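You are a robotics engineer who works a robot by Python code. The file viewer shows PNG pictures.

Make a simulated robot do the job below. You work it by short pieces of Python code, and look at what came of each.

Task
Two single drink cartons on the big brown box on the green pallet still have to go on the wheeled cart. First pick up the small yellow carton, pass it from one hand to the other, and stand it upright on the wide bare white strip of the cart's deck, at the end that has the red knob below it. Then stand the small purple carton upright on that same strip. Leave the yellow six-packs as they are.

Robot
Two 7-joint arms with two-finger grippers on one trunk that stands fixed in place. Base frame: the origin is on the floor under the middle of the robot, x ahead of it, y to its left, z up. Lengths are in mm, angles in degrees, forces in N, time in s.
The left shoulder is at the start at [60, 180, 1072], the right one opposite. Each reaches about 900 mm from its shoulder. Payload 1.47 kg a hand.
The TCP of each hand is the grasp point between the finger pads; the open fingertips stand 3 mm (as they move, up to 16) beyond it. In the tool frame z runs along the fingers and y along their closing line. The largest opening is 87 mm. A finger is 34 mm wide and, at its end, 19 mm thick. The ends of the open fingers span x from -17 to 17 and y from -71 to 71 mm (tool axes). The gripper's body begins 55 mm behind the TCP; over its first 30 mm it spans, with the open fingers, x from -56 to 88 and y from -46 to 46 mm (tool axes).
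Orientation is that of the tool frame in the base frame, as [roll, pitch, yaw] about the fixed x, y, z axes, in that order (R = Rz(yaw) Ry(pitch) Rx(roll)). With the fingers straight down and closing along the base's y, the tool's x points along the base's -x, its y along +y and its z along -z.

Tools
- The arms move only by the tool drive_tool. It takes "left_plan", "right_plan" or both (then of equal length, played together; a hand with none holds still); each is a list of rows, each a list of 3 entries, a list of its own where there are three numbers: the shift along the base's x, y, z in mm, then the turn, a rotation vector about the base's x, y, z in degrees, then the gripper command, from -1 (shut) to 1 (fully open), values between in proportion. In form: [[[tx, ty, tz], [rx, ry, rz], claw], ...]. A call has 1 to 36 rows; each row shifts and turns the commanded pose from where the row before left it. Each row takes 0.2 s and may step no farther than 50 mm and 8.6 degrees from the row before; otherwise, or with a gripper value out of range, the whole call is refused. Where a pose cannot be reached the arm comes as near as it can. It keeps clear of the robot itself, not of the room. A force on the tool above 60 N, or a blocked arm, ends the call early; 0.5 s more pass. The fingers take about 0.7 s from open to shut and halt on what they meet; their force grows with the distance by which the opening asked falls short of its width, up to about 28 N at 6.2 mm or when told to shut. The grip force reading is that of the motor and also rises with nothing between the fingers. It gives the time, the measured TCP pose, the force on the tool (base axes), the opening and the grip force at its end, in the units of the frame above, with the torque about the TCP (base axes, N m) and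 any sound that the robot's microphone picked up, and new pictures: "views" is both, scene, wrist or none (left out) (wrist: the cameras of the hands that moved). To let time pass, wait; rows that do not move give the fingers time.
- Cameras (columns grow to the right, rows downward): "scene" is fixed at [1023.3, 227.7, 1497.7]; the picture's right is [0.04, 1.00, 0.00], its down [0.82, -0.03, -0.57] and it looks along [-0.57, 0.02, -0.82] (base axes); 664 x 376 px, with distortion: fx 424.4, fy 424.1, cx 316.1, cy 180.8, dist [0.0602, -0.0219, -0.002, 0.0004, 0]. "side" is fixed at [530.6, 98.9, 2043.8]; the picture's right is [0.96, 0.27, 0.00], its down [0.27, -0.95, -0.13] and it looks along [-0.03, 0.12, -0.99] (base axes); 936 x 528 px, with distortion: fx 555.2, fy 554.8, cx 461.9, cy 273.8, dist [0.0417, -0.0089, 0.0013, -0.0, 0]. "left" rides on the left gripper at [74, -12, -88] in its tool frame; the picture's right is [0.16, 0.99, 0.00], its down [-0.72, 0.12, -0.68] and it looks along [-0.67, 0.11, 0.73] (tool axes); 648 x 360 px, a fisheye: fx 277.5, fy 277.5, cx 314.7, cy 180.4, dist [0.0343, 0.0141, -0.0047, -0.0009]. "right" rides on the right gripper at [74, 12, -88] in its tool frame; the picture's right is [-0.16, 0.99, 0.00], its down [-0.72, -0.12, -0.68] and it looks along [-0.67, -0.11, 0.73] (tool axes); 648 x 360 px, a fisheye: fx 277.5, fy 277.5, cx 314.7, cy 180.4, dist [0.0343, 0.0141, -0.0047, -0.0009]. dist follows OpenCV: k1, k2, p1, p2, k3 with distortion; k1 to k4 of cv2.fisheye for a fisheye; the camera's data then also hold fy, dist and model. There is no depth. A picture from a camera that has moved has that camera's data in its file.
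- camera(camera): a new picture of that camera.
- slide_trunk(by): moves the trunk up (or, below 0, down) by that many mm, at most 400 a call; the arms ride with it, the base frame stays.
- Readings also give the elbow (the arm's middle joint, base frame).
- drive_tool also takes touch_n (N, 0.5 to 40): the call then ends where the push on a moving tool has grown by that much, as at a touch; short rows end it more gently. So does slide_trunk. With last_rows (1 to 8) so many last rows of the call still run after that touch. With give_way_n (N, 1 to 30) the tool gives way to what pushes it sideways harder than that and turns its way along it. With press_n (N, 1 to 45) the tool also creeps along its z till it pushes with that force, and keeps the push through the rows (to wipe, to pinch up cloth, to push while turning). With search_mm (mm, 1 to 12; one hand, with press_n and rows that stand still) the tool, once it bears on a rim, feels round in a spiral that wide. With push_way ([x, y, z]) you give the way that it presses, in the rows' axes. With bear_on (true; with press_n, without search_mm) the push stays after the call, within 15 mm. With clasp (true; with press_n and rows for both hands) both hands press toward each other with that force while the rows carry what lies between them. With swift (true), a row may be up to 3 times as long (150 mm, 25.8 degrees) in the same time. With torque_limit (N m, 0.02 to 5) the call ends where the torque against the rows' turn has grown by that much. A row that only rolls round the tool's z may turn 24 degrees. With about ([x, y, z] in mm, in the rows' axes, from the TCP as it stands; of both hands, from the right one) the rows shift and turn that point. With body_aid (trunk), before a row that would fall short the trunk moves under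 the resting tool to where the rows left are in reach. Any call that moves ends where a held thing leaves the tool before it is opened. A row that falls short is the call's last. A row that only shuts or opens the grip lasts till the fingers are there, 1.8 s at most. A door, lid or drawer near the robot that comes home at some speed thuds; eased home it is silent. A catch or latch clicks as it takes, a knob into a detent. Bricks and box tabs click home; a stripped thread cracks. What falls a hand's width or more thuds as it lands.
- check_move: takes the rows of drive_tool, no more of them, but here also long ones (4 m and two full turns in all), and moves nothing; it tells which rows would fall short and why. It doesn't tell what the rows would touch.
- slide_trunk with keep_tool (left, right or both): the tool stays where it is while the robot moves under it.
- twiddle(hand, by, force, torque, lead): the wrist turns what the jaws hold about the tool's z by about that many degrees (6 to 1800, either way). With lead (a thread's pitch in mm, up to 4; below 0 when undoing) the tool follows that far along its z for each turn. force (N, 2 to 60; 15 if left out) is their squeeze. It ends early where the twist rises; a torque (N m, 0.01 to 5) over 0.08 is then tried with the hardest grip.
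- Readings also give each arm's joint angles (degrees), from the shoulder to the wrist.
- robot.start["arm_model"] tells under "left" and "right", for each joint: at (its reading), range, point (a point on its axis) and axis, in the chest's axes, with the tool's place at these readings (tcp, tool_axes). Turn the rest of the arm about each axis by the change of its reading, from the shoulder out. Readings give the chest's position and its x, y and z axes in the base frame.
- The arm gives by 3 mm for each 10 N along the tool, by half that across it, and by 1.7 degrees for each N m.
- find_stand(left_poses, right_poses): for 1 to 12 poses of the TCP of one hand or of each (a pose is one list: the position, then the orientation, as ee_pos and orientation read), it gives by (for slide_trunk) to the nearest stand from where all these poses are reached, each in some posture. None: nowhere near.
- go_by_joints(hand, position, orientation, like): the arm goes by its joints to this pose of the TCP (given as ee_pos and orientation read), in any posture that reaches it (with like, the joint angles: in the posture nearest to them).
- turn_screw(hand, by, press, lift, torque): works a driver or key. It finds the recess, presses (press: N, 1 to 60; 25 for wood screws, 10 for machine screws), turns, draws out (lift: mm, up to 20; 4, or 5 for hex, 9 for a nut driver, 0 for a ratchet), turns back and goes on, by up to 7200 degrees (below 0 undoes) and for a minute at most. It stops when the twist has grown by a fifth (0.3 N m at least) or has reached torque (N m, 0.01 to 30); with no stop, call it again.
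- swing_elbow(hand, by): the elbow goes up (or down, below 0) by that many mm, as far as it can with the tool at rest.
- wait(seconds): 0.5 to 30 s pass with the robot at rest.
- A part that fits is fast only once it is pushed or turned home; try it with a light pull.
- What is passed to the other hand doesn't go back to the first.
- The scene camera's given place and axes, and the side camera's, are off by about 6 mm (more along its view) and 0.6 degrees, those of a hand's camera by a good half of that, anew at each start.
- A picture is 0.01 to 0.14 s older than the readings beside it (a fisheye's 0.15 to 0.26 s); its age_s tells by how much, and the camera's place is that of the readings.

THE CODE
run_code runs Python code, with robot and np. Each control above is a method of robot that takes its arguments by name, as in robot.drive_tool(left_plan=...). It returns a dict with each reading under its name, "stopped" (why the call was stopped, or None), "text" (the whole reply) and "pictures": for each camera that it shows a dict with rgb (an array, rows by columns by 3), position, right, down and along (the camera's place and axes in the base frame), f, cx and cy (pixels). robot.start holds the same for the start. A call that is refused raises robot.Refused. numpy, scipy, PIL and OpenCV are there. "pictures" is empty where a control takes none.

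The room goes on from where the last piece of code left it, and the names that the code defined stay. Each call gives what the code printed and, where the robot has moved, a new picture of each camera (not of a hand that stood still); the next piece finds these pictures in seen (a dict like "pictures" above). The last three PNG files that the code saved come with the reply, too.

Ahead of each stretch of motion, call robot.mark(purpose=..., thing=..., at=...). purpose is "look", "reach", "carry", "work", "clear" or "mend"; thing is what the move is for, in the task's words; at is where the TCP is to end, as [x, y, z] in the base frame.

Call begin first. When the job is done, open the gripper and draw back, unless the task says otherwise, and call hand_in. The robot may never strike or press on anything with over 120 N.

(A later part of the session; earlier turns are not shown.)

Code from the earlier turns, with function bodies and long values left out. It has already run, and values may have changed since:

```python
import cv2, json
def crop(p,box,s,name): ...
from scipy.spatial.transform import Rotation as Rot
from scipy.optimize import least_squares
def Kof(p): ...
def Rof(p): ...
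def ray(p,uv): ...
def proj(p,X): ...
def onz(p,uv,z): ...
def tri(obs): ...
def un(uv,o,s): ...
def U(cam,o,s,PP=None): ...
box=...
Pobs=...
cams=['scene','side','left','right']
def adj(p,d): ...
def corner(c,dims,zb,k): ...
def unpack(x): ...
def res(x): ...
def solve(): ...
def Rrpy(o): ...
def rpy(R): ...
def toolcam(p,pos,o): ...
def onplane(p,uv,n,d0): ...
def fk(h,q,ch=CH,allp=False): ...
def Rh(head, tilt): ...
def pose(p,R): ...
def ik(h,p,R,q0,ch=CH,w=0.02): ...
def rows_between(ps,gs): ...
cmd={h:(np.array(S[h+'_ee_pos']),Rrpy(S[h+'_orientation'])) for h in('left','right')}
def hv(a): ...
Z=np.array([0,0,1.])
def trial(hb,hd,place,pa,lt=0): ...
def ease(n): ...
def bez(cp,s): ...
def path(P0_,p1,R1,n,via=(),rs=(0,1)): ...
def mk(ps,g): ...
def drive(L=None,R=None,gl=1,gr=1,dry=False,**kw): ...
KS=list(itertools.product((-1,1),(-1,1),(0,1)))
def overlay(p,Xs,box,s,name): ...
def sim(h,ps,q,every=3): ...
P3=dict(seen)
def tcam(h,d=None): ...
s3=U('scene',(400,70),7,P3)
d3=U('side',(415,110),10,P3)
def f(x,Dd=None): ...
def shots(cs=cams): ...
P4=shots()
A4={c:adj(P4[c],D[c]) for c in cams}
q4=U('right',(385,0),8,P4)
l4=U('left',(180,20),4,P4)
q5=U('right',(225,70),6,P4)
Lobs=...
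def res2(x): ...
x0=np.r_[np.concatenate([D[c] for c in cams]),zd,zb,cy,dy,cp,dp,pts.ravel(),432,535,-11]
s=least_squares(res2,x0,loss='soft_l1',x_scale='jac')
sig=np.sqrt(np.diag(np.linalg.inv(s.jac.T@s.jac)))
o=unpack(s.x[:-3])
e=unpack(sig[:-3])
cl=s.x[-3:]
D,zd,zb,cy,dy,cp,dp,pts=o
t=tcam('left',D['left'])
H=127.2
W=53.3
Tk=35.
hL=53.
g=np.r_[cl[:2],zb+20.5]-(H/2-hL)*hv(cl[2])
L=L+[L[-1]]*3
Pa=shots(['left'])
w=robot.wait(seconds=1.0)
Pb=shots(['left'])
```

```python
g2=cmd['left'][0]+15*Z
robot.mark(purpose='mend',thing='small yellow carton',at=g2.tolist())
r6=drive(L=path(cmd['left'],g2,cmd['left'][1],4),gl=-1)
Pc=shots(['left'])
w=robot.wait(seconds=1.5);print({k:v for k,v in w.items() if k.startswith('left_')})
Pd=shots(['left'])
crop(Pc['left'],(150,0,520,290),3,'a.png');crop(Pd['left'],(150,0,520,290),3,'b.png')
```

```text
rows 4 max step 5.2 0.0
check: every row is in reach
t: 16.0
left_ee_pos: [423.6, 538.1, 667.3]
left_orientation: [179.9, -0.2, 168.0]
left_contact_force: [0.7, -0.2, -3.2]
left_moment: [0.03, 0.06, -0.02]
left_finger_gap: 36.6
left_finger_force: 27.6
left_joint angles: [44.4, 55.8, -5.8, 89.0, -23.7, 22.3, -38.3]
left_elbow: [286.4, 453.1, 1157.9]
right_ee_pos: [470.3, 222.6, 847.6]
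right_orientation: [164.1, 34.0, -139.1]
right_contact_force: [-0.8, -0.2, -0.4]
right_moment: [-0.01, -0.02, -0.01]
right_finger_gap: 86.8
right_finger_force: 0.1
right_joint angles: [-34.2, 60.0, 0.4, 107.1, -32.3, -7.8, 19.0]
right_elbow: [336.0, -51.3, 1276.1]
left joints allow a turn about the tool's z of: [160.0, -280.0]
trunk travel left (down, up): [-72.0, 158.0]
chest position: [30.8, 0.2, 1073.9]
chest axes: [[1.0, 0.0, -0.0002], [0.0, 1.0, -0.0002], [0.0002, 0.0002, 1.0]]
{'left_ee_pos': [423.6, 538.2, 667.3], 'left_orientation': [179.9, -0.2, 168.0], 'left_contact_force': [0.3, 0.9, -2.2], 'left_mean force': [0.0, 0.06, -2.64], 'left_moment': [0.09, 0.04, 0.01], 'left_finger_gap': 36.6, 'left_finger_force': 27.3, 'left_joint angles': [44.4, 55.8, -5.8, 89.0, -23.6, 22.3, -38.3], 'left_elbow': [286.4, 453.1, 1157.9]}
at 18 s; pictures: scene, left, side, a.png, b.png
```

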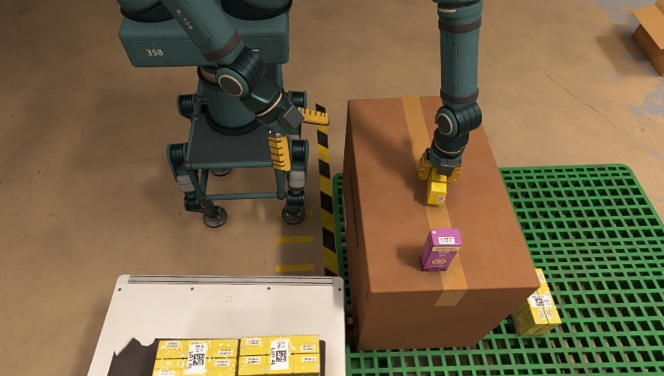

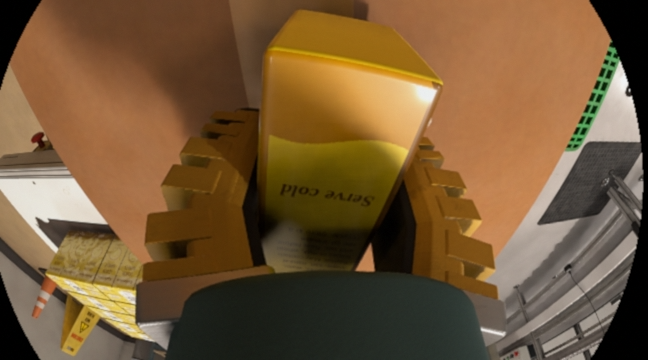

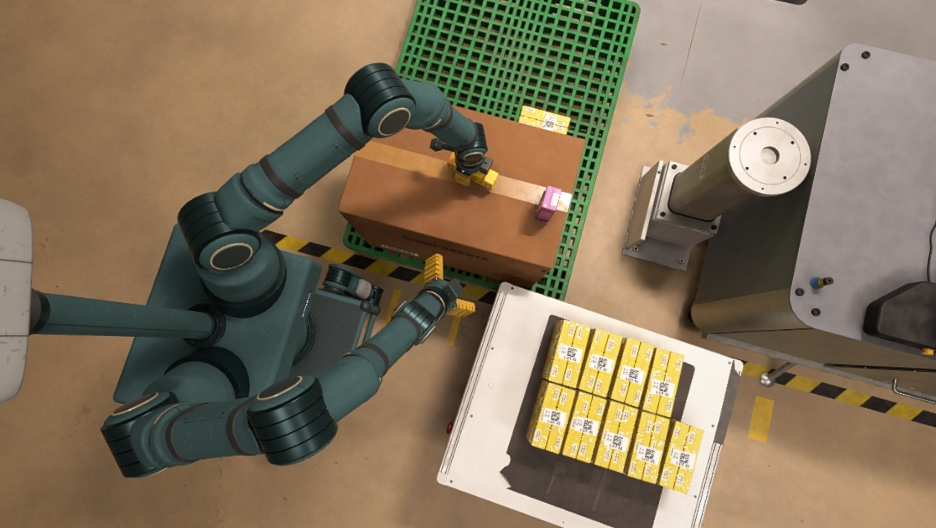

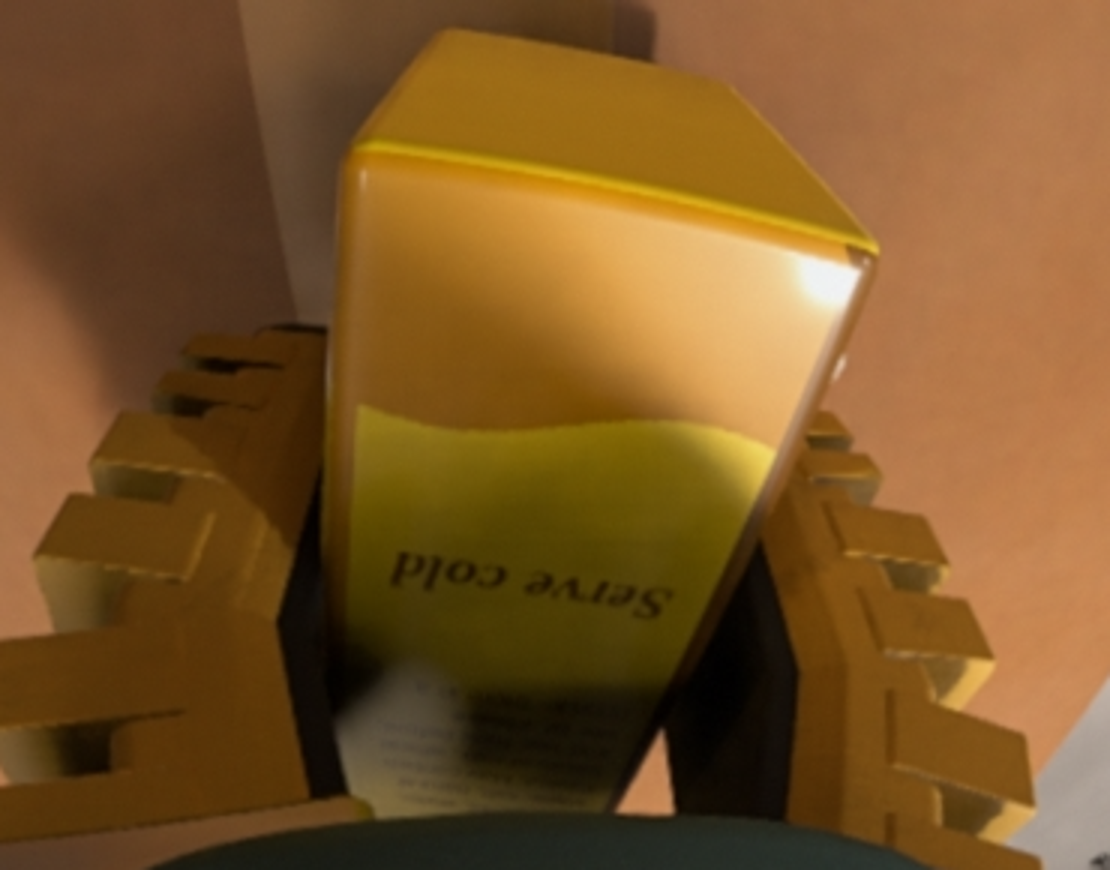

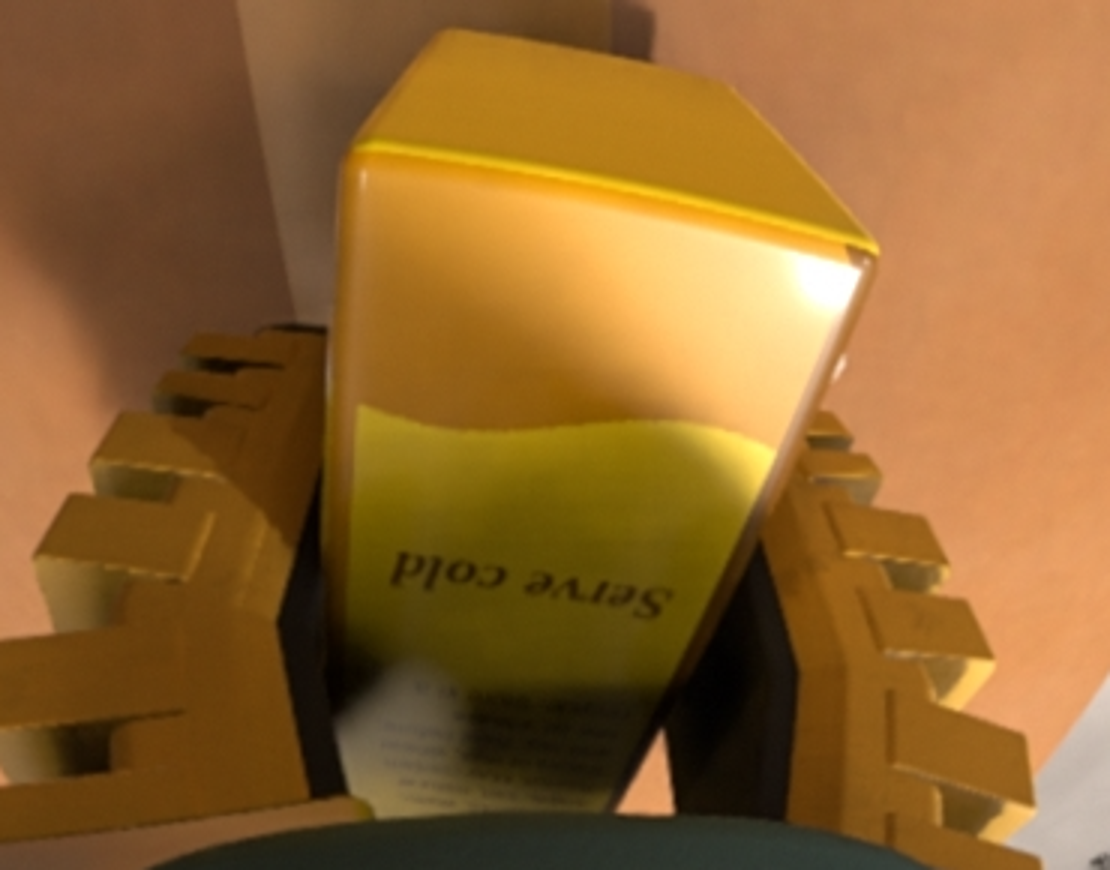

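```python
def fit_in_tool(h,obs,o,s,R0,x0):
    # carton frame: x width, y thickness, z from bottom (0) to top (H)
    t=tcam(h,D[h])
    def Rx(x): return Rot.from_rotvec(np.radians(x[3:])).as_matrix()@R0
    def f(x): return np.concatenate([proj(t,x[:3]+Rx(x)@np.array([k[0]*W/2,k[1]*Tk/2,k[2]*H]))-un(uv,o,s) for k,uv in obs.items()])
    r=least_squares(f,np.r_[x0,0,0,0]);print(r.x,r.fun);return r.x[:3],Rx(r.x)
R0L=np.array([[0,0,-1.],[0,1,0],[1,0,0]])  # carton x -> tool z, carton z -> tool -x
print(np.linalg.det(R0L))
fit_in_tool('left',{(-1,-1,0):(346,146),(-1,1,0):(882,247),(1,-1,0):(445,27),(1,1,0):(728,80)},(150,0),3,R0L,[53,0,-7])
oL=np.array([53.5,0,-7.3])
def handover(center,hdL,tiltL,depth=33):
    RL=Rh(hdL,tiltL);Rc=RL@R0L;bot=np.array(center,float)-Rc[:,2]*H/2
    pL=bot-RL@oL;RR=Rh(hdL+180,90-tiltL);pR=bot+Rc[:,2]*(H-depth)
    assert np.allclose(RR[:,2],-Rc[:,2])
    return (pL,RL),(pR,RR)
def low(ps):
    a=min(((p+R@(oL+R0L@np.array([k[0]*W/2,k[1]*Tk/2,k[2]*H])))[2] for p,R in ps for k in KS))
    b=min((p+R@np.array([83,-13,-97]))[2]-20 for p,R in ps);return round(a-zb,1),round(b-zb,1)
for hdL,tl in((-90,55),(-100,50),(-80,55)):
    LH,RG=handover((420,430,725),hdL,tl);RP=(RG[0]-65*RG[1][:,2],RG[1]);print('==',hdL,tl,LH[0],RG[0],RP[0])
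    Lpath=path(cmd['left'],*LH,20,via=[cmd['left'][0]+45*Z],rs=(.05,1));print(low(Lpath))
    Rpath=path(cmd['right'],*RP,20,via=[RP[0]-35*RP[1][:,2]])
    sim('left',Lpath,r6['left_joint angles'],5);sim('right',Rpath+[RG],r6['right_joint angles'],10)
    drive(L=Lpath+[LH],R=Rpath+[RG],gl=-1,gr=.7,dry=True)
```

```text
1.0
[53.  -0.6 -6.8 -3.   0.5 -0.6] [ 0.3 -0.1 -0.3 -0.  -1.   0.1  1.   0.1]
== -90 55 [420.  429.8 712.5] [420.  412.4 750.1] [420.  375.2 803.3]
(np.float64(16.1), np.float64(48.7))
0 [ 44.7  56.   -5.7  88.7 -23.6  22.2 -38.3] 0.0 elbow [ 287.  454. 1157.] wrist [423. 539. 859.]
5 [ 53.1  53.    4.5  90.5 -23.8  24.7 -50.9] 0.0 elbow [ 251.  478. 1166.] wrist [410. 551. 877.]
10 [ 72.6  56.5  29.3  89.7 -21.5  38.  -85.9] 0.0 elbow [ 174.  522. 1134.] wrist [389. 574. 878.]
15 [  78.5   67.3   41.8   81.2  -20.6   60.2 -115.1] 0.0 elbow [ 154.  533. 1067.] wrist [402. 589. 844.]
20 [  77.4   72.6   44.6   75.8  -21.2   71.5 -126.6] 0.0 elbow [ 164.  529. 1035.] wrist [420. 587. 823.]
max dq 7.4
0 [-34.3  59.9   0.3 107.5 -32.4  -8.   18.9] 0.0 elbow [ 336.  -55. 1279.] wrist [ 426.  115. 1001.]
10 [-33.4  67.8  10.3  96.9 -43.2   0.8   9.9] 0.0 elbow [ 350.  -29. 1239.] wrist [419. 188. 989.]
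20 [-29.1  81.7  25.5  80.6 -51.2  16.1  -9.6] 0.0 elbow [ 372.   -6. 1157.] wrist [420. 265. 961.]
21 [-31.   92.7  27.4  67.6 -51.2  18.3 -13.3] 0.0 elbow [ 362.   27. 1095.] wrist [420. 302. 908.]
max dq 13.0
rows 21 max step 9.7 7.3
rows 21 max step 65.0 3.1
check: every row is in reach
== -100 50 [420.2 430.9 712.6] [416.6 410.6 748.4] [409.3 369.5 798.2]
(np.float64(16.1), np.float64(59.8))
0 [ 44.7  56.   -5.7  88.7 -23.6  22.2 -38.3] 0.0 elbow [ 287.  454. 1157.] wrist [423. 539. 859.]
5 [ 52.7  53.2   4.2  90.1 -24.2  25.5 -51.4] 0.0 elbow [ 253.  477. 1166.] wrist [413. 551. 877.]
10 [ 69.8  56.2  27.   88.3 -23.   40.6 -87.5] 0.0 elbow [ 188.  517. 1137.] wrist [401. 573. 881.]
15 [  73.9   65.7   38.2   79.8  -23.5   62.9 -118.1] 0.0 elbow [ 178.  526. 1078.] wrist [425. 582. 853.]
20 [  72.4   70.4   40.8   74.9  -24.9   73.5 -130.5] 0.0 elbow [ 190.  521. 1051.] wrist [446. 576. 836.]
max dq 7.6
0 [-34.3  59.9   0.3 107.5 -32.4  -8.   18.9] 0.0 elbow [ 336.  -55. 1279.] wrist [ 426.  115. 1001.]
10 [-41.3  66.7   1.  101.  -36.6  -8.9  14. ] 0.0 elbow [ 322.   -0. 1256.] wrist [400. 181. 981.]
20 [-42.9  76.8   6.   88.7 -45.2  -5.1   7.8] 0.0 elbow [ 324.   39. 1204.] wrist [388. 248. 946.]
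21 [-41.5  87.9  10.2  74.6 -47.   -0.4   6.1] 0.0 elbow [ 330.   60. 1136.] wrist [395. 289. 896.]
max dq 14.1
rows 21 max step 9.6 7.8
rows 21 max step 65.0 2.4
check: every row is in reach
== -80 55 [420.  429.8 712.5] [423.  412.7 750.1] [429.5 376.  803.3]
(np.float64(16.1), np.float64(48.7))
0 [ 44.7  56.   -5.7  88.7 -23.6  22.2 -38.3] 0.0 elbow [ 287.  454. 1157.] wrist [423. 539. 859.]
5 [ 52.8  52.8   4.1  91.  -23.7  23.6 -49.8] 0.0 elbow [ 252.  477. 1168.] wrist [408. 549. 877.]
10 [ 73.8  55.7  29.7  92.2 -21.6  33.5 -82.5] 0.0 elbow [ 168.  524. 1138.] wrist [380. 569. 879.]
15 [  82.4   66.9   44.1   85.8  -20.1   52.9 -110.5] 0.0 elbow [ 132.  539. 1069.] wrist [381. 584. 845.]
20 [  82.5   72.4   47.5   81.1  -20.2   63.4 -121.5] 0.0 elbow [ 134.  536. 1036.] wrist [393. 585. 823.]
max dq 7.0
0 [-34.3  59.9   0.3 107.5 -32.4  -8.   18.9] 0.0 elbow [ 336.  -55. 1279.] wrist [ 426.  115. 1001.]
10 [-25.9  70.   18.5  94.3 -47.3   6.7   3.5] 0.0 elbow [ 374.  -55. 1216.] wrist [436. 187. 989.]
20 [-21.6  87.5  37.   74.6 -51.6  27.6 -27.5] 0.0 elbow [ 392.  -29. 1114.] wrist [449. 267. 961.]
21 [-25.4  97.7  37.9  62.3 -51.6  28.5 -31.3] 0.0 elbow [ 373.   10. 1060.] wrist [442. 304. 908.]
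max dq 12.3
rows 21 max step 9.7 6.7
rows 21 max step 65.0 3.9
check: every row is in reach
at 18 s; pictures: scene, side
```

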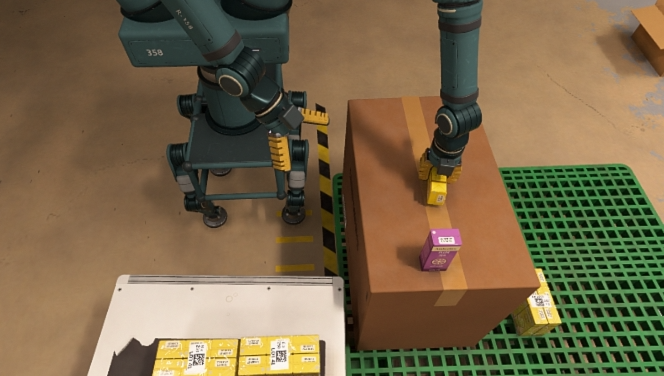

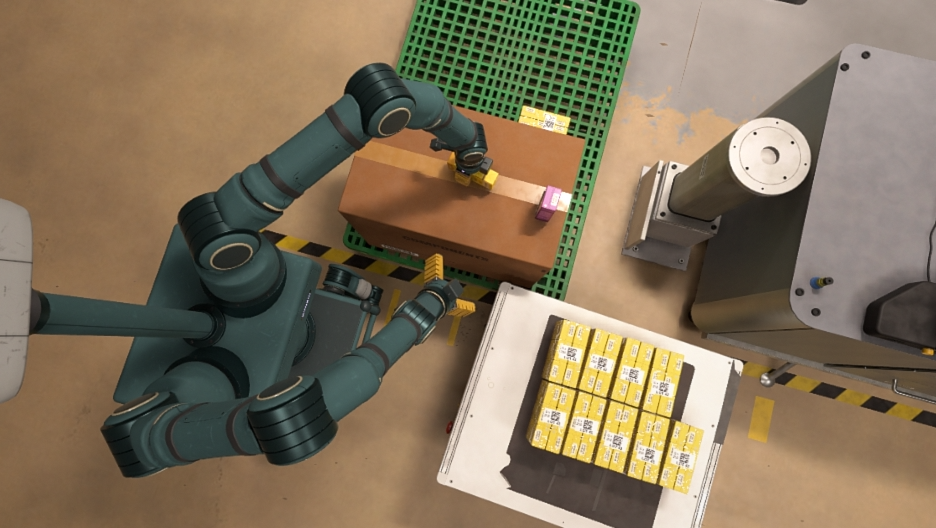

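```python
LH,RG=handover((420,430,725),-90,55);RP=(RG[0]-65*RG[1][:,2],RG[1])
Lpath=path(cmd['left'],*LH,22,via=[cmd['left'][0]+45*Z],rs=(.05,1))
Rpath=path(cmd['right'],*RP,22,via=[RP[0]-35*RP[1][:,2]])
cz=[min((Rr.T@(p+R@(oL+R0L@np.array([k[0]*W/2,k[1]*Tk/2,k[2]*H]))-pr))[2] for k in KS) for (p,R),(pr,Rr) in zip(Lpath,Rpath)]
print(np.array(cz))
if min(cz)>22:
    robot.mark(purpose='carry',thing='small yellow carton, to pass it from the left hand to the right',at=LH[0].tolist())
    r7=drive(L=Lpath+[LH],R=Rpath+[RP],gl=-1,gr=.75)
```

```text
[266.7 265.8 263.7 260.8 257.1 246.1 230.9 213.9 195.8 177.3 158.8 140.8 123.6 107.6  92.8  79.5  67.8  57.5  48.8  41.7  36.4  33.1  32. ]
rows 23 max step 8.8 6.7
rows 23 max step 11.5 2.9
check: every row is in reach
t: 22.4
left_ee_pos: [420.7, 429.1, 713.0]
left_orientation: [179.9, 55.0, 89.8]
left_contact_force: [0.2, -0.4, -2.3]
left_moment: [-0.02, -0.03, -0.01]
left_finger_gap: 36.6
left_finger_force: 28.1
left_joint angles: [77.4, 72.5, 44.9, 75.9, -21.4, 71.5, -126.4]
left_elbow: [165.2, 528.4, 1034.2]
right_ee_pos: [421.9, 374.0, 802.1]
right_orientation: [179.7, 35.3, -90.3]
right_contact_force: [0.7, 0.1, -0.5]
right_moment: [-0.03, 0.04, 0.01]
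right_finger_gap: 76.9
right_finger_force: 1.6
right_joint angles: [-28.8, 81.7, 25.7, 80.5, -51.0, 16.1, -9.8]
right_elbow: [373.3, -9.1, 1153.7]
left joints allow a turn about the tool's z of: [70.0, -350.0]
right joints allow a turn about the tool's z of: [270.0, -170.0]
trunk travel left (down, up): [-72.0, 158.0]
chest position: [30.7, -0.0, 1073.9]
chest axes: [[1.0, 0.0, -0.0001], [0.0, 1.0, 0.0], [0.0001, 0.0, 1.0]]
at 22 s; pictures: scene, right, left, side
```

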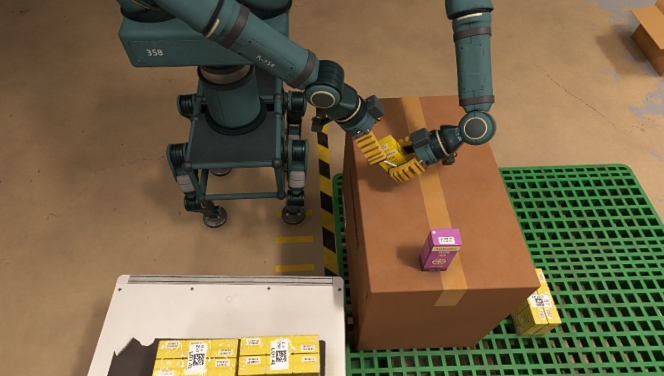

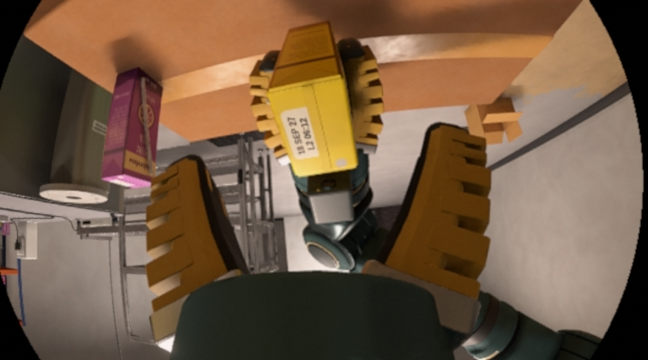

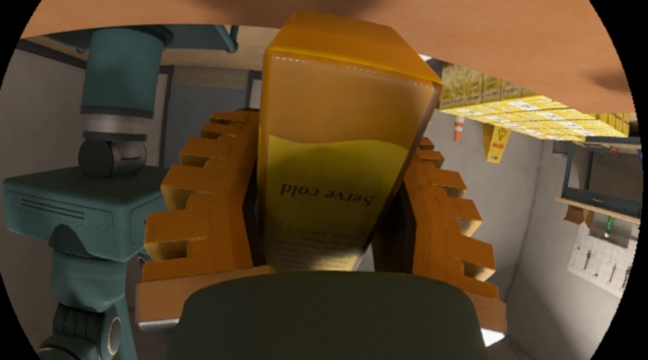

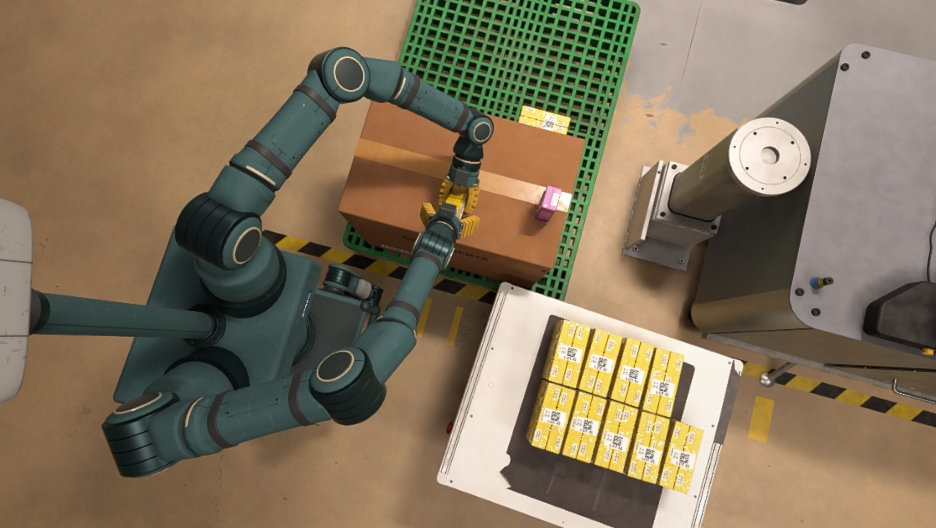

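```python
P7=dict(seen)
def meas(r,h): return np.array(r[h+'_ee_pos']),Rrpy(r[h+'_orientation'])
p,R=meas(r7,'left')
overlay(adj(P7['right'],D['right']),[p+R@(oL+R0L@np.array([k[0]*W/2,k[1]*Tk/2,k[2]*H])) for k in KS],(235,5,395,205),5,'a.png')
crop(P7['scene'],(320,80,480,200),7,'b.png')
```

```text
[403.3 487.6 688.6] [517. 360.]
[403.1 414.7 792.8] [595. 795.]
[438.3 487.6 688.7] [331. 386.]
[438.1 414.6 792.9] [288. 832.]
[403.3 444.  658.1] [479.  79.]
[403.  371.  762.3] [550. 344.]
[438.3 443.9 658.1] [275. 112.]
[438.  370.9 762.3] [169. 403.]
at 22 s; pictures: a.png, b.png
```

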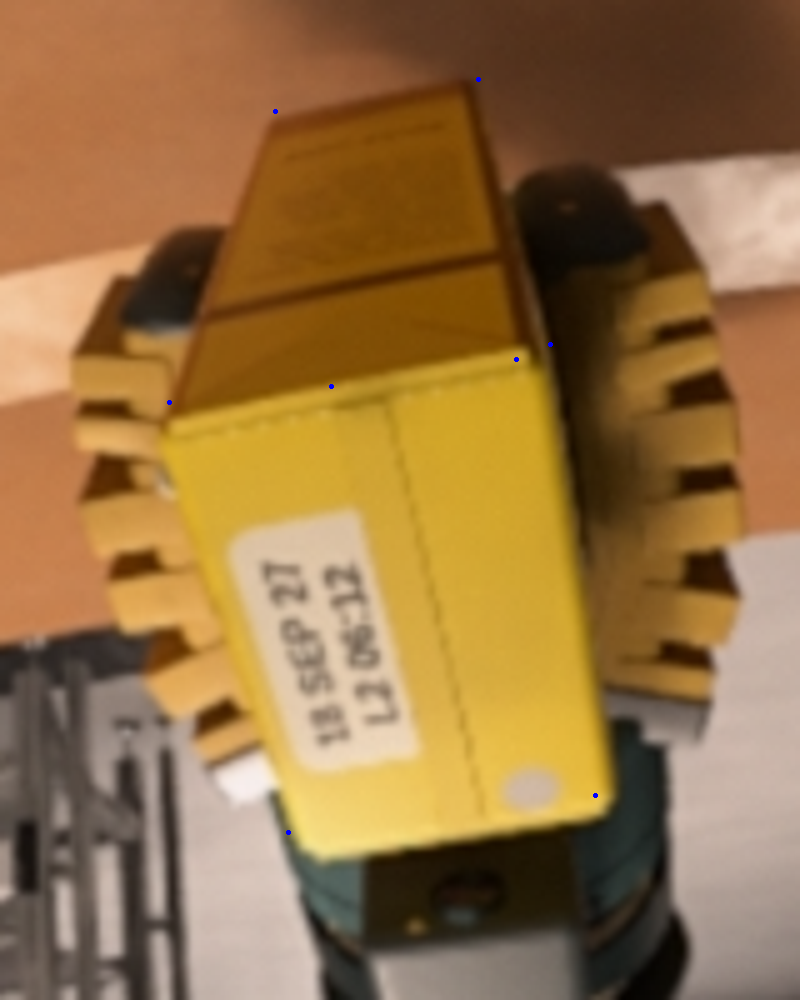

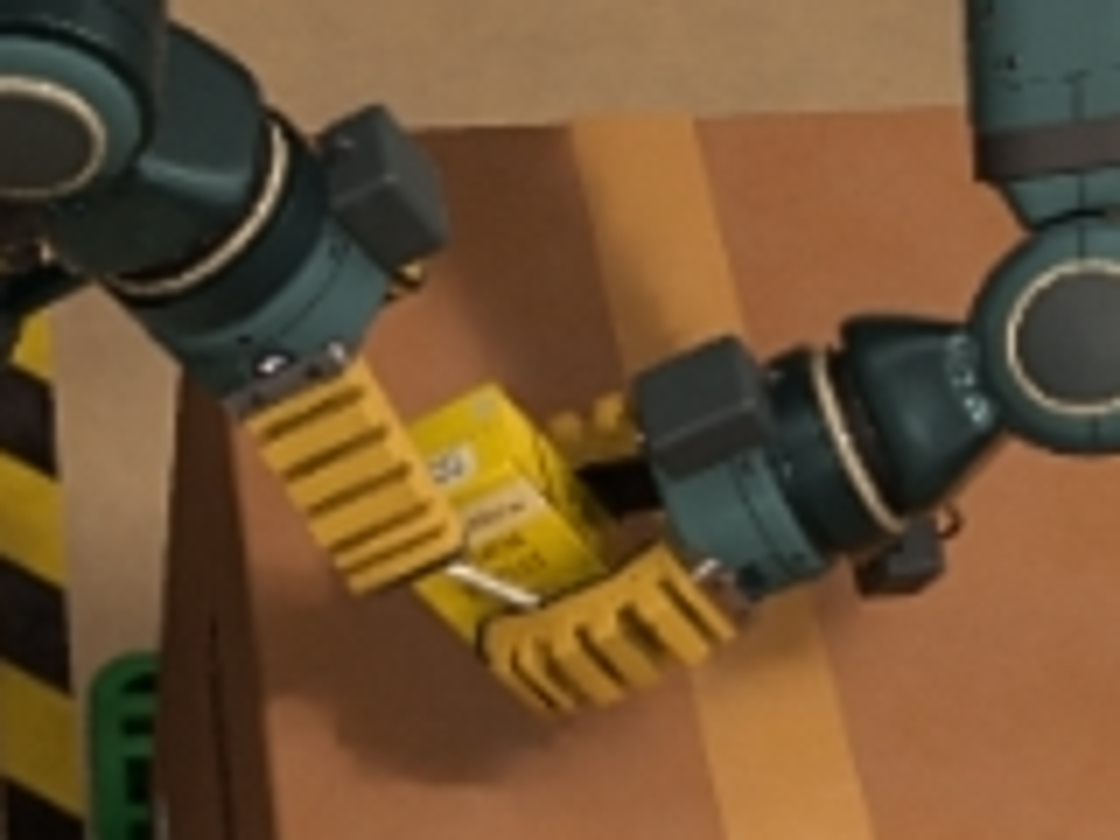

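```python
R0R=np.diag([1.,-1,-1])
o_,Rc_=fit_in_tool('right',{(1,-1,0):(474,76),(1,1,0):(271,117),(1,-1,1):(548,346),(1,1,1):(158,425),(-1,-1,1):(617,811),(-1,1,1):(303,866)},(235,5),5,R0R,[0,0,159])
pr,Rr=meas(r7,'right');Rc=Rr@Rc_;bot=pr+Rr@o_
print('from right: grip point',bot+Rc[:,2]*(H-33),rpy(Rc@R0R.T))
p,R=meas(r7,'left');oL2,RL2=fit_in_tool('left',{(-1,-1,0):(346,146),(-1,1,0):(882,247),(1,-1,0):(445,27),(1,1,0):(728,80)},(150,0),3,R0L,[53,0,-7])
print('from left : grip point',p+R@(oL2+RL2[:,2]*(H-33)),rpy(R@RL2@R0R.T))
print('plan',RG[0],rpy(RG[1]),'cmd-meas',cmd['right'][0]-pr)
```

```text
[  4.1   1.3 152.7   0.3   0.3  -2.7] [ 0.3  0.  -0.4  0.3  0.3  0.2 -0.5  0.1  0.4  0.3 -0.  -0.9]
from right: grip point [420.  404.8 752.2] [-178.1   35.   -87. ]
[53.  -0.6 -6.8 -3.   0.5 -0.6] [ 0.3 -0.1 -0.3 -0.  -1.   0.1  1.   0.1]
from left : grip point [421.  410.3 750.2] [-178.4   35.4  -86.4]
plan [420.  412.4 750.1] [180.  35. -90.] cmd-meas [-1.9  1.2  1.2]
at 22 s; pictures: none, as the robot has not moved
```

```python
RG=(np.array([419.5,408.3,751.2]),Rrpy([-178.3,35.2,-86.8]))
Rpath=path(cmd['right'],*RG,8,rs=(0,.7))+[RG]*3
robot.mark(purpose='reach',thing='small yellow carton in the left hand',at=RG[0].tolist())
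r8=drive(R=Rpath,gr=[.75]*9+[-1,-1])
if r8:
    P8=shots();crop(P8['scene'],(320,80,480,200),7,'b.png');crop(P8['right'],(150,0,520,290),3,'a.png')
```

```text
rows 11 max step 11.3 0.7
check: every row is in reach
t: 25.6
left_ee_pos: [420.5, 429.8, 711.4]
left_orientation: [-179.6, 55.0, 90.2]
left_contact_force: [-0.6, 1.3, -4.3]
left_mean force: [-0.39, 0.36, -3.25]
left_moment: [0.03, 0.1, 0.0]
left_finger_gap: 36.6
left_finger_force: 28.1
left_joint angles: [77.3, 72.5, 44.8, 75.8, -21.4, 71.6, -126.2]
left_elbow: [163.1, 529.3, 1033.1]
right_ee_pos: [421.3, 407.3, 751.9]
right_orientation: [-178.3, 35.0, -86.8]
right_contact_force: [-0.2, -1.5, 2.0]
right_mean force: [0.26, -0.3, 0.67]
right_moment: [-0.01, -0.11, 0.03]
right_finger_gap: 34.5
right_finger_force: 30.5
right_joint angles: [-30.2, 92.2, 27.9, 68.5, -51.8, 18.6, -16.0]
right_elbow: [362.6, 18.7, 1095.3]
right joints allow a turn about the tool's z of: [270.0, -170.0]
trunk travel left (down, up): [-72.0, 158.0]
chest position: [30.7, 0.1, 1073.9]
chest axes: [[1.0, 0.0, -0.0001], [0.0, 1.0, -0.0001], [0.0001, 0.0001, 1.0]]
at 26 s; pictures: scene, right, side, b.png, a.png
```

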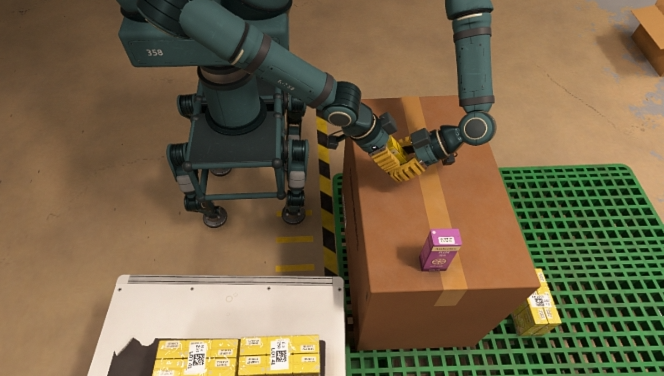

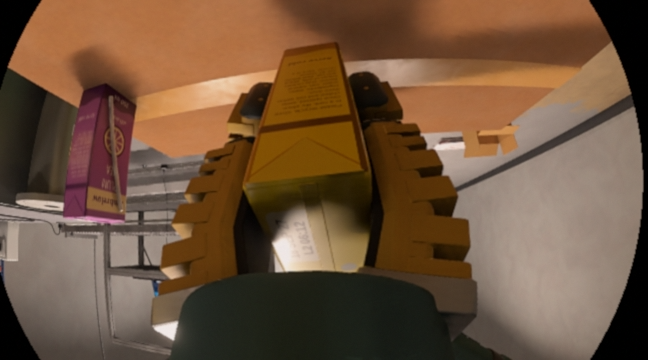

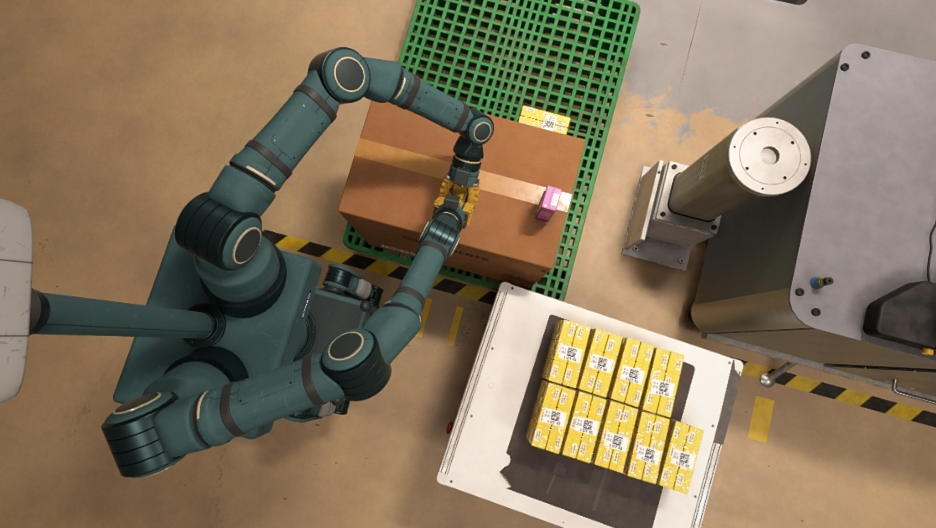

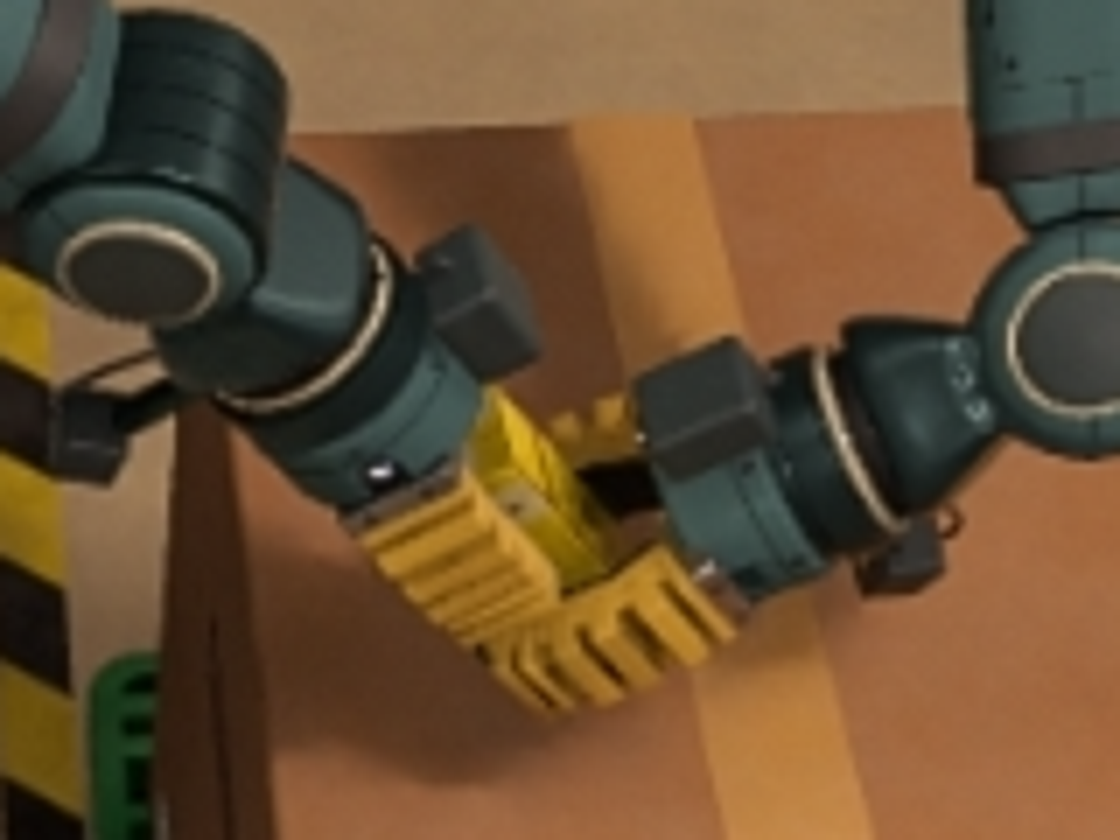

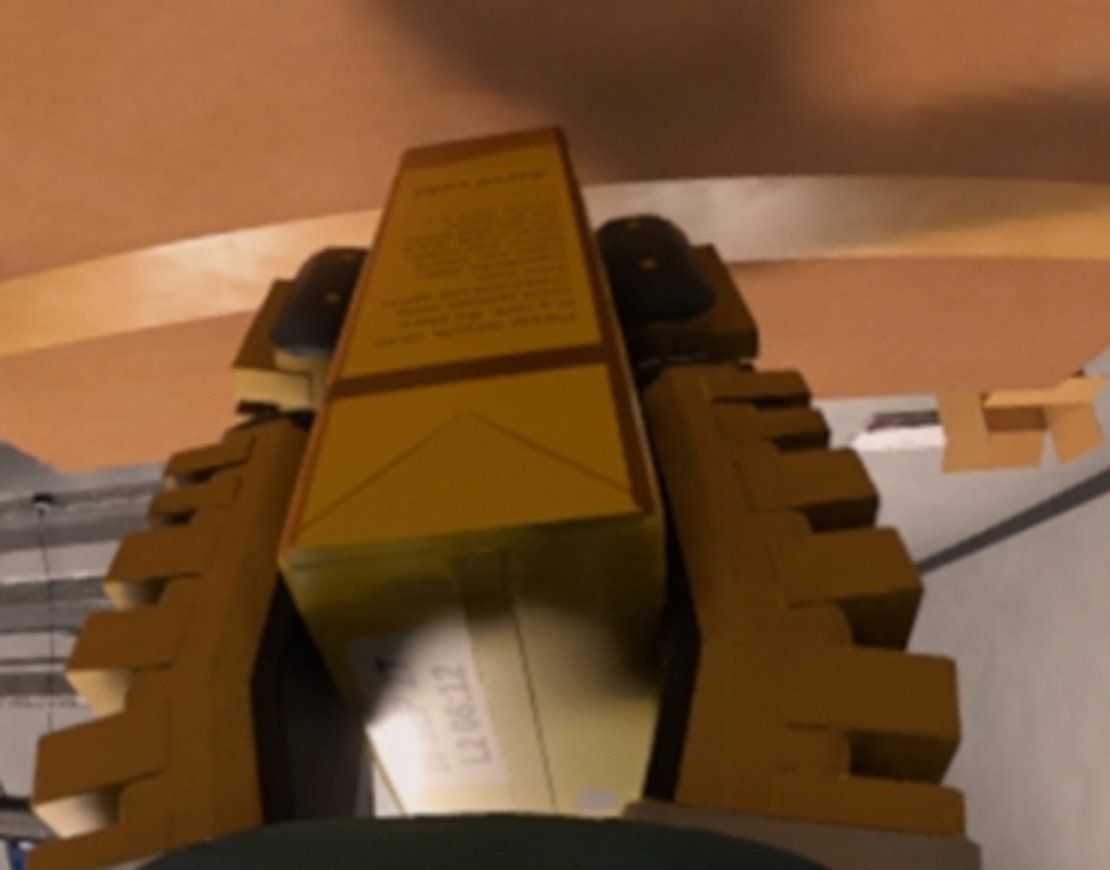

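```python
p,R=cmd['left'];back=p-65*R[:,2]
Lpath=[cmd['left']]+path(cmd['left'],back,R,6)
robot.mark(purpose='clear',thing='small yellow carton',at=back.tolist())
r9=drive(L=Lpath,gl=.7)
P9=shots();crop(P9['right'],(150,0,520,290),3,'a.png');crop(P9['scene'],(320,80,480,200),7,'b.png');crop(P9['left'],(150,0,520,290),3,'c.png')
```

```text
rows 7 max step 15.6 0.0
check: every row is in reach
t: 28.0
left_ee_pos: [417.2, 481.5, 748.8]
left_orientation: [-179.7, 54.9, 90.3]
left_contact_force: [-0.1, -0.2, 0.0]
left_moment: [-0.02, 0.04, 0.01]
left_finger_gap: 75.0
left_finger_force: 1.9
left_joint angles: [77.5, 70.1, 45.8, 68.5, -19.7, 80.7, -128.2]
left_elbow: [162.5, 531.6, 1051.4]
right_ee_pos: [421.5, 409.5, 751.1]
right_orientation: [-178.6, 34.9, -86.9]
right_contact_force: [-1.0, -0.3, -1.0]
right_moment: [-0.06, -0.04, 0.01]
right_finger_gap: 33.4
right_finger_force: 29.3
right_joint angles: [-30.2, 92.5, 28.2, 68.1, -51.7, 18.9, -16.2]
right_elbow: [362.0, 22.2, 1092.0]
left joints allow a turn about the tool's z of: [60.0, -340.0]
trunk travel left (down, up): [-72.0, 158.0]
chest position: [30.7, 0.1, 1073.9]
chest axes: [[1.0, 0.0, -0.0001], [0.0, 1.0, -0.0001], [0.0001, 0.0001, 1.0]]
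at 28 s; pictures: scene, left, side, a.png, b.png, c.png
```

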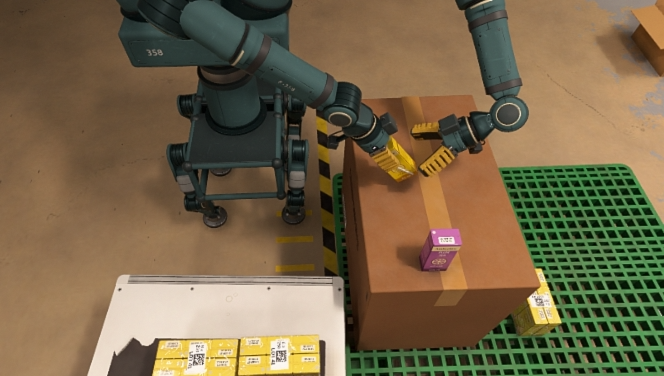

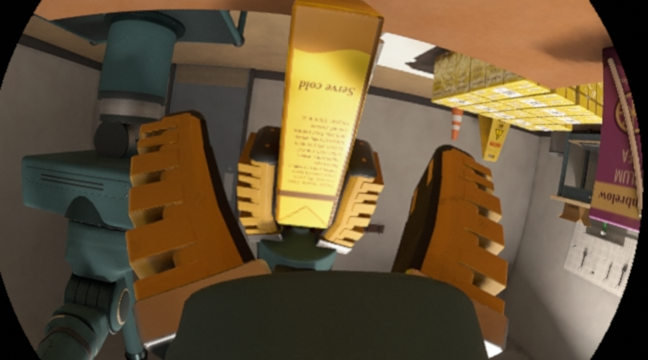

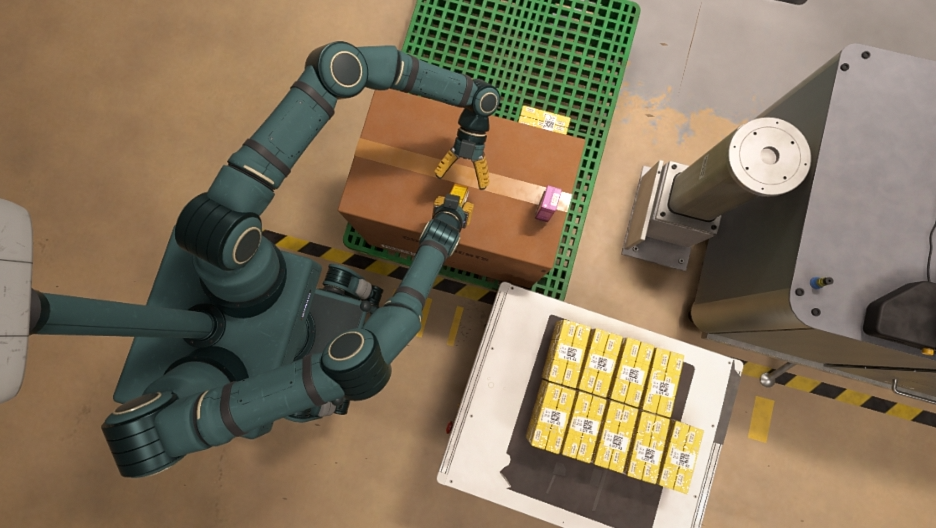

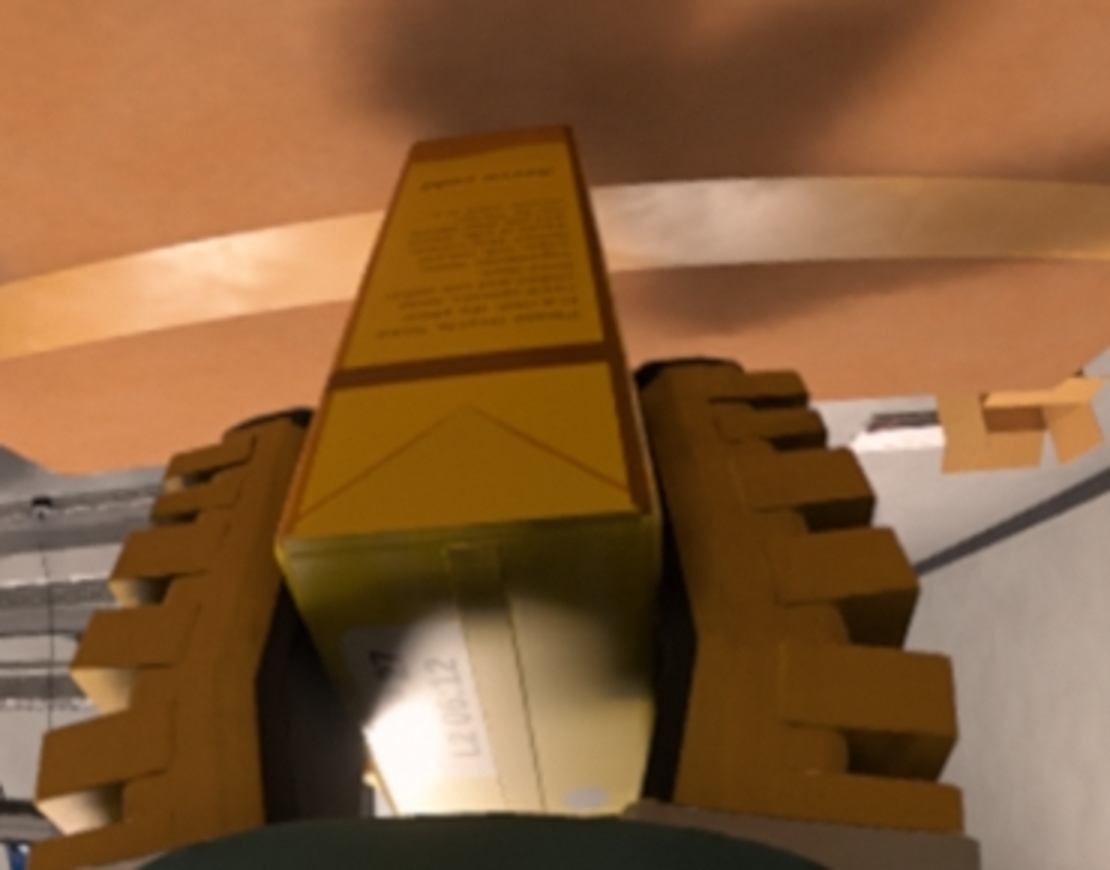

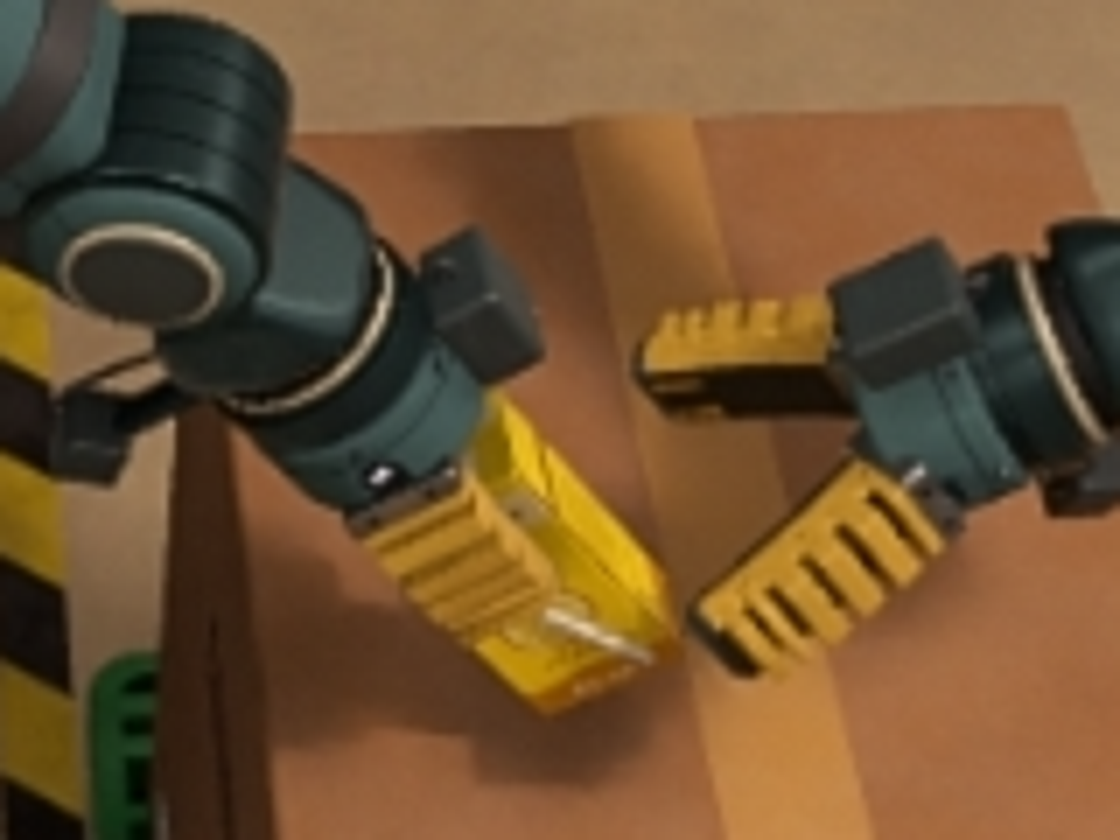

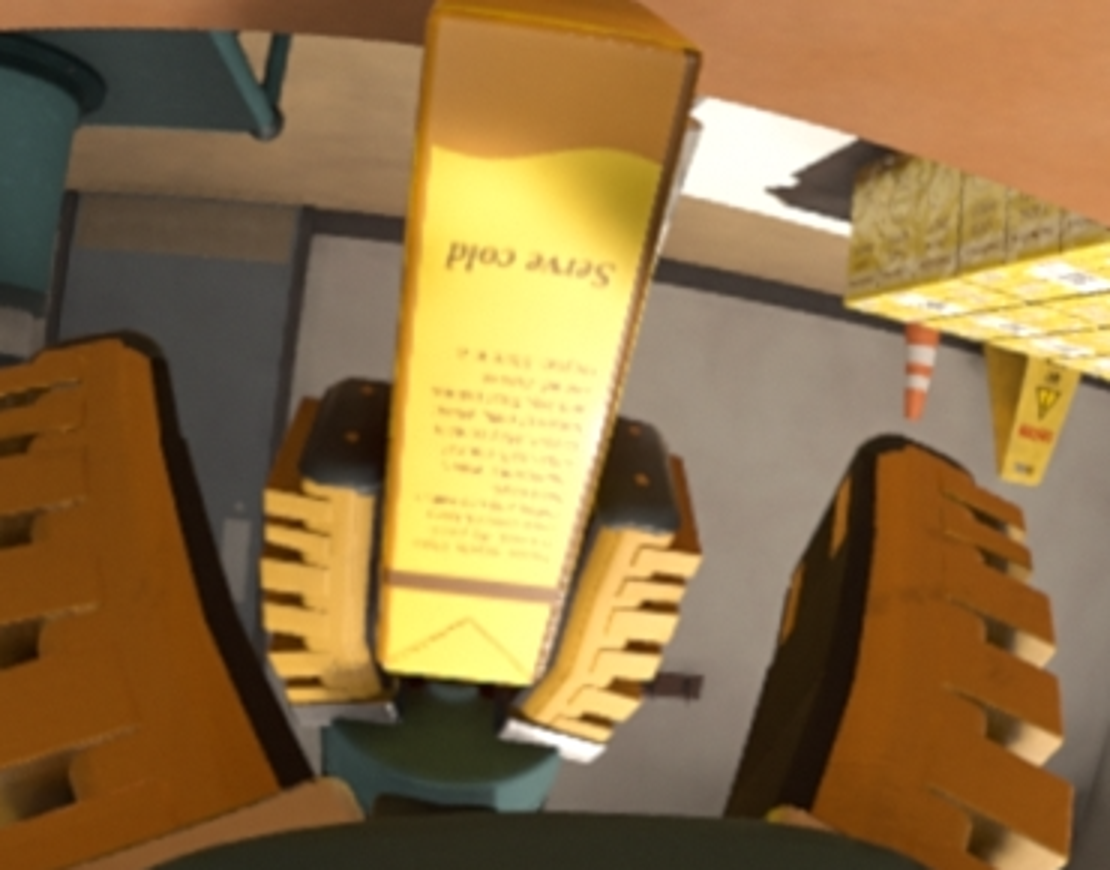

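```python
def flow(a,b,ptsl):
    A=cv2.cvtColor(a['rgb'],cv2.COLOR_RGB2GRAY);B=cv2.cvtColor(b['rgb'],cv2.COLOR_RGB2GRAY)
    p=np.array(ptsl,np.float32).reshape(-1,1,2);q,_,_=cv2.calcOpticalFlowPyrLK(A,B,p,None,winSize=(21,21),maxLevel=1)
    return np.round((q-p).reshape(-1,2).astype(float),2).tolist()
tp=[un(uv,(150,0),3) for uv in[(490,180),(480,310),(468,405),(460,690)]]
for i in range(2):
    w=robot.wait(seconds=0.6);P10=shots(['right','left'])
    print(w['t'],w['right_mean force'],w['right_finger_gap'],w['right_ee_pos'],flow(P9['right'],P10['right'],tp))
crop(P10['right'],(150,0,520,290),3,'a.png')
```

```text
28.6 [0.02, -0.28, -0.22] 33.4 [421.5, 409.5, 751.0] [[-6.78, 1.28], [-18.61, 2.21], [-28.39, 3.3], [-0.58, 1.03]]
29.2 [-0.31, 0.12, 0.34] 33.4 [421.5, 409.5, 751.0] [[-6.19, 1.15], [-12.59, 1.5], [-27.38, 3.19], [-0.5, 0.93]]
at 29 s; pictures: scene, side, a.png
```

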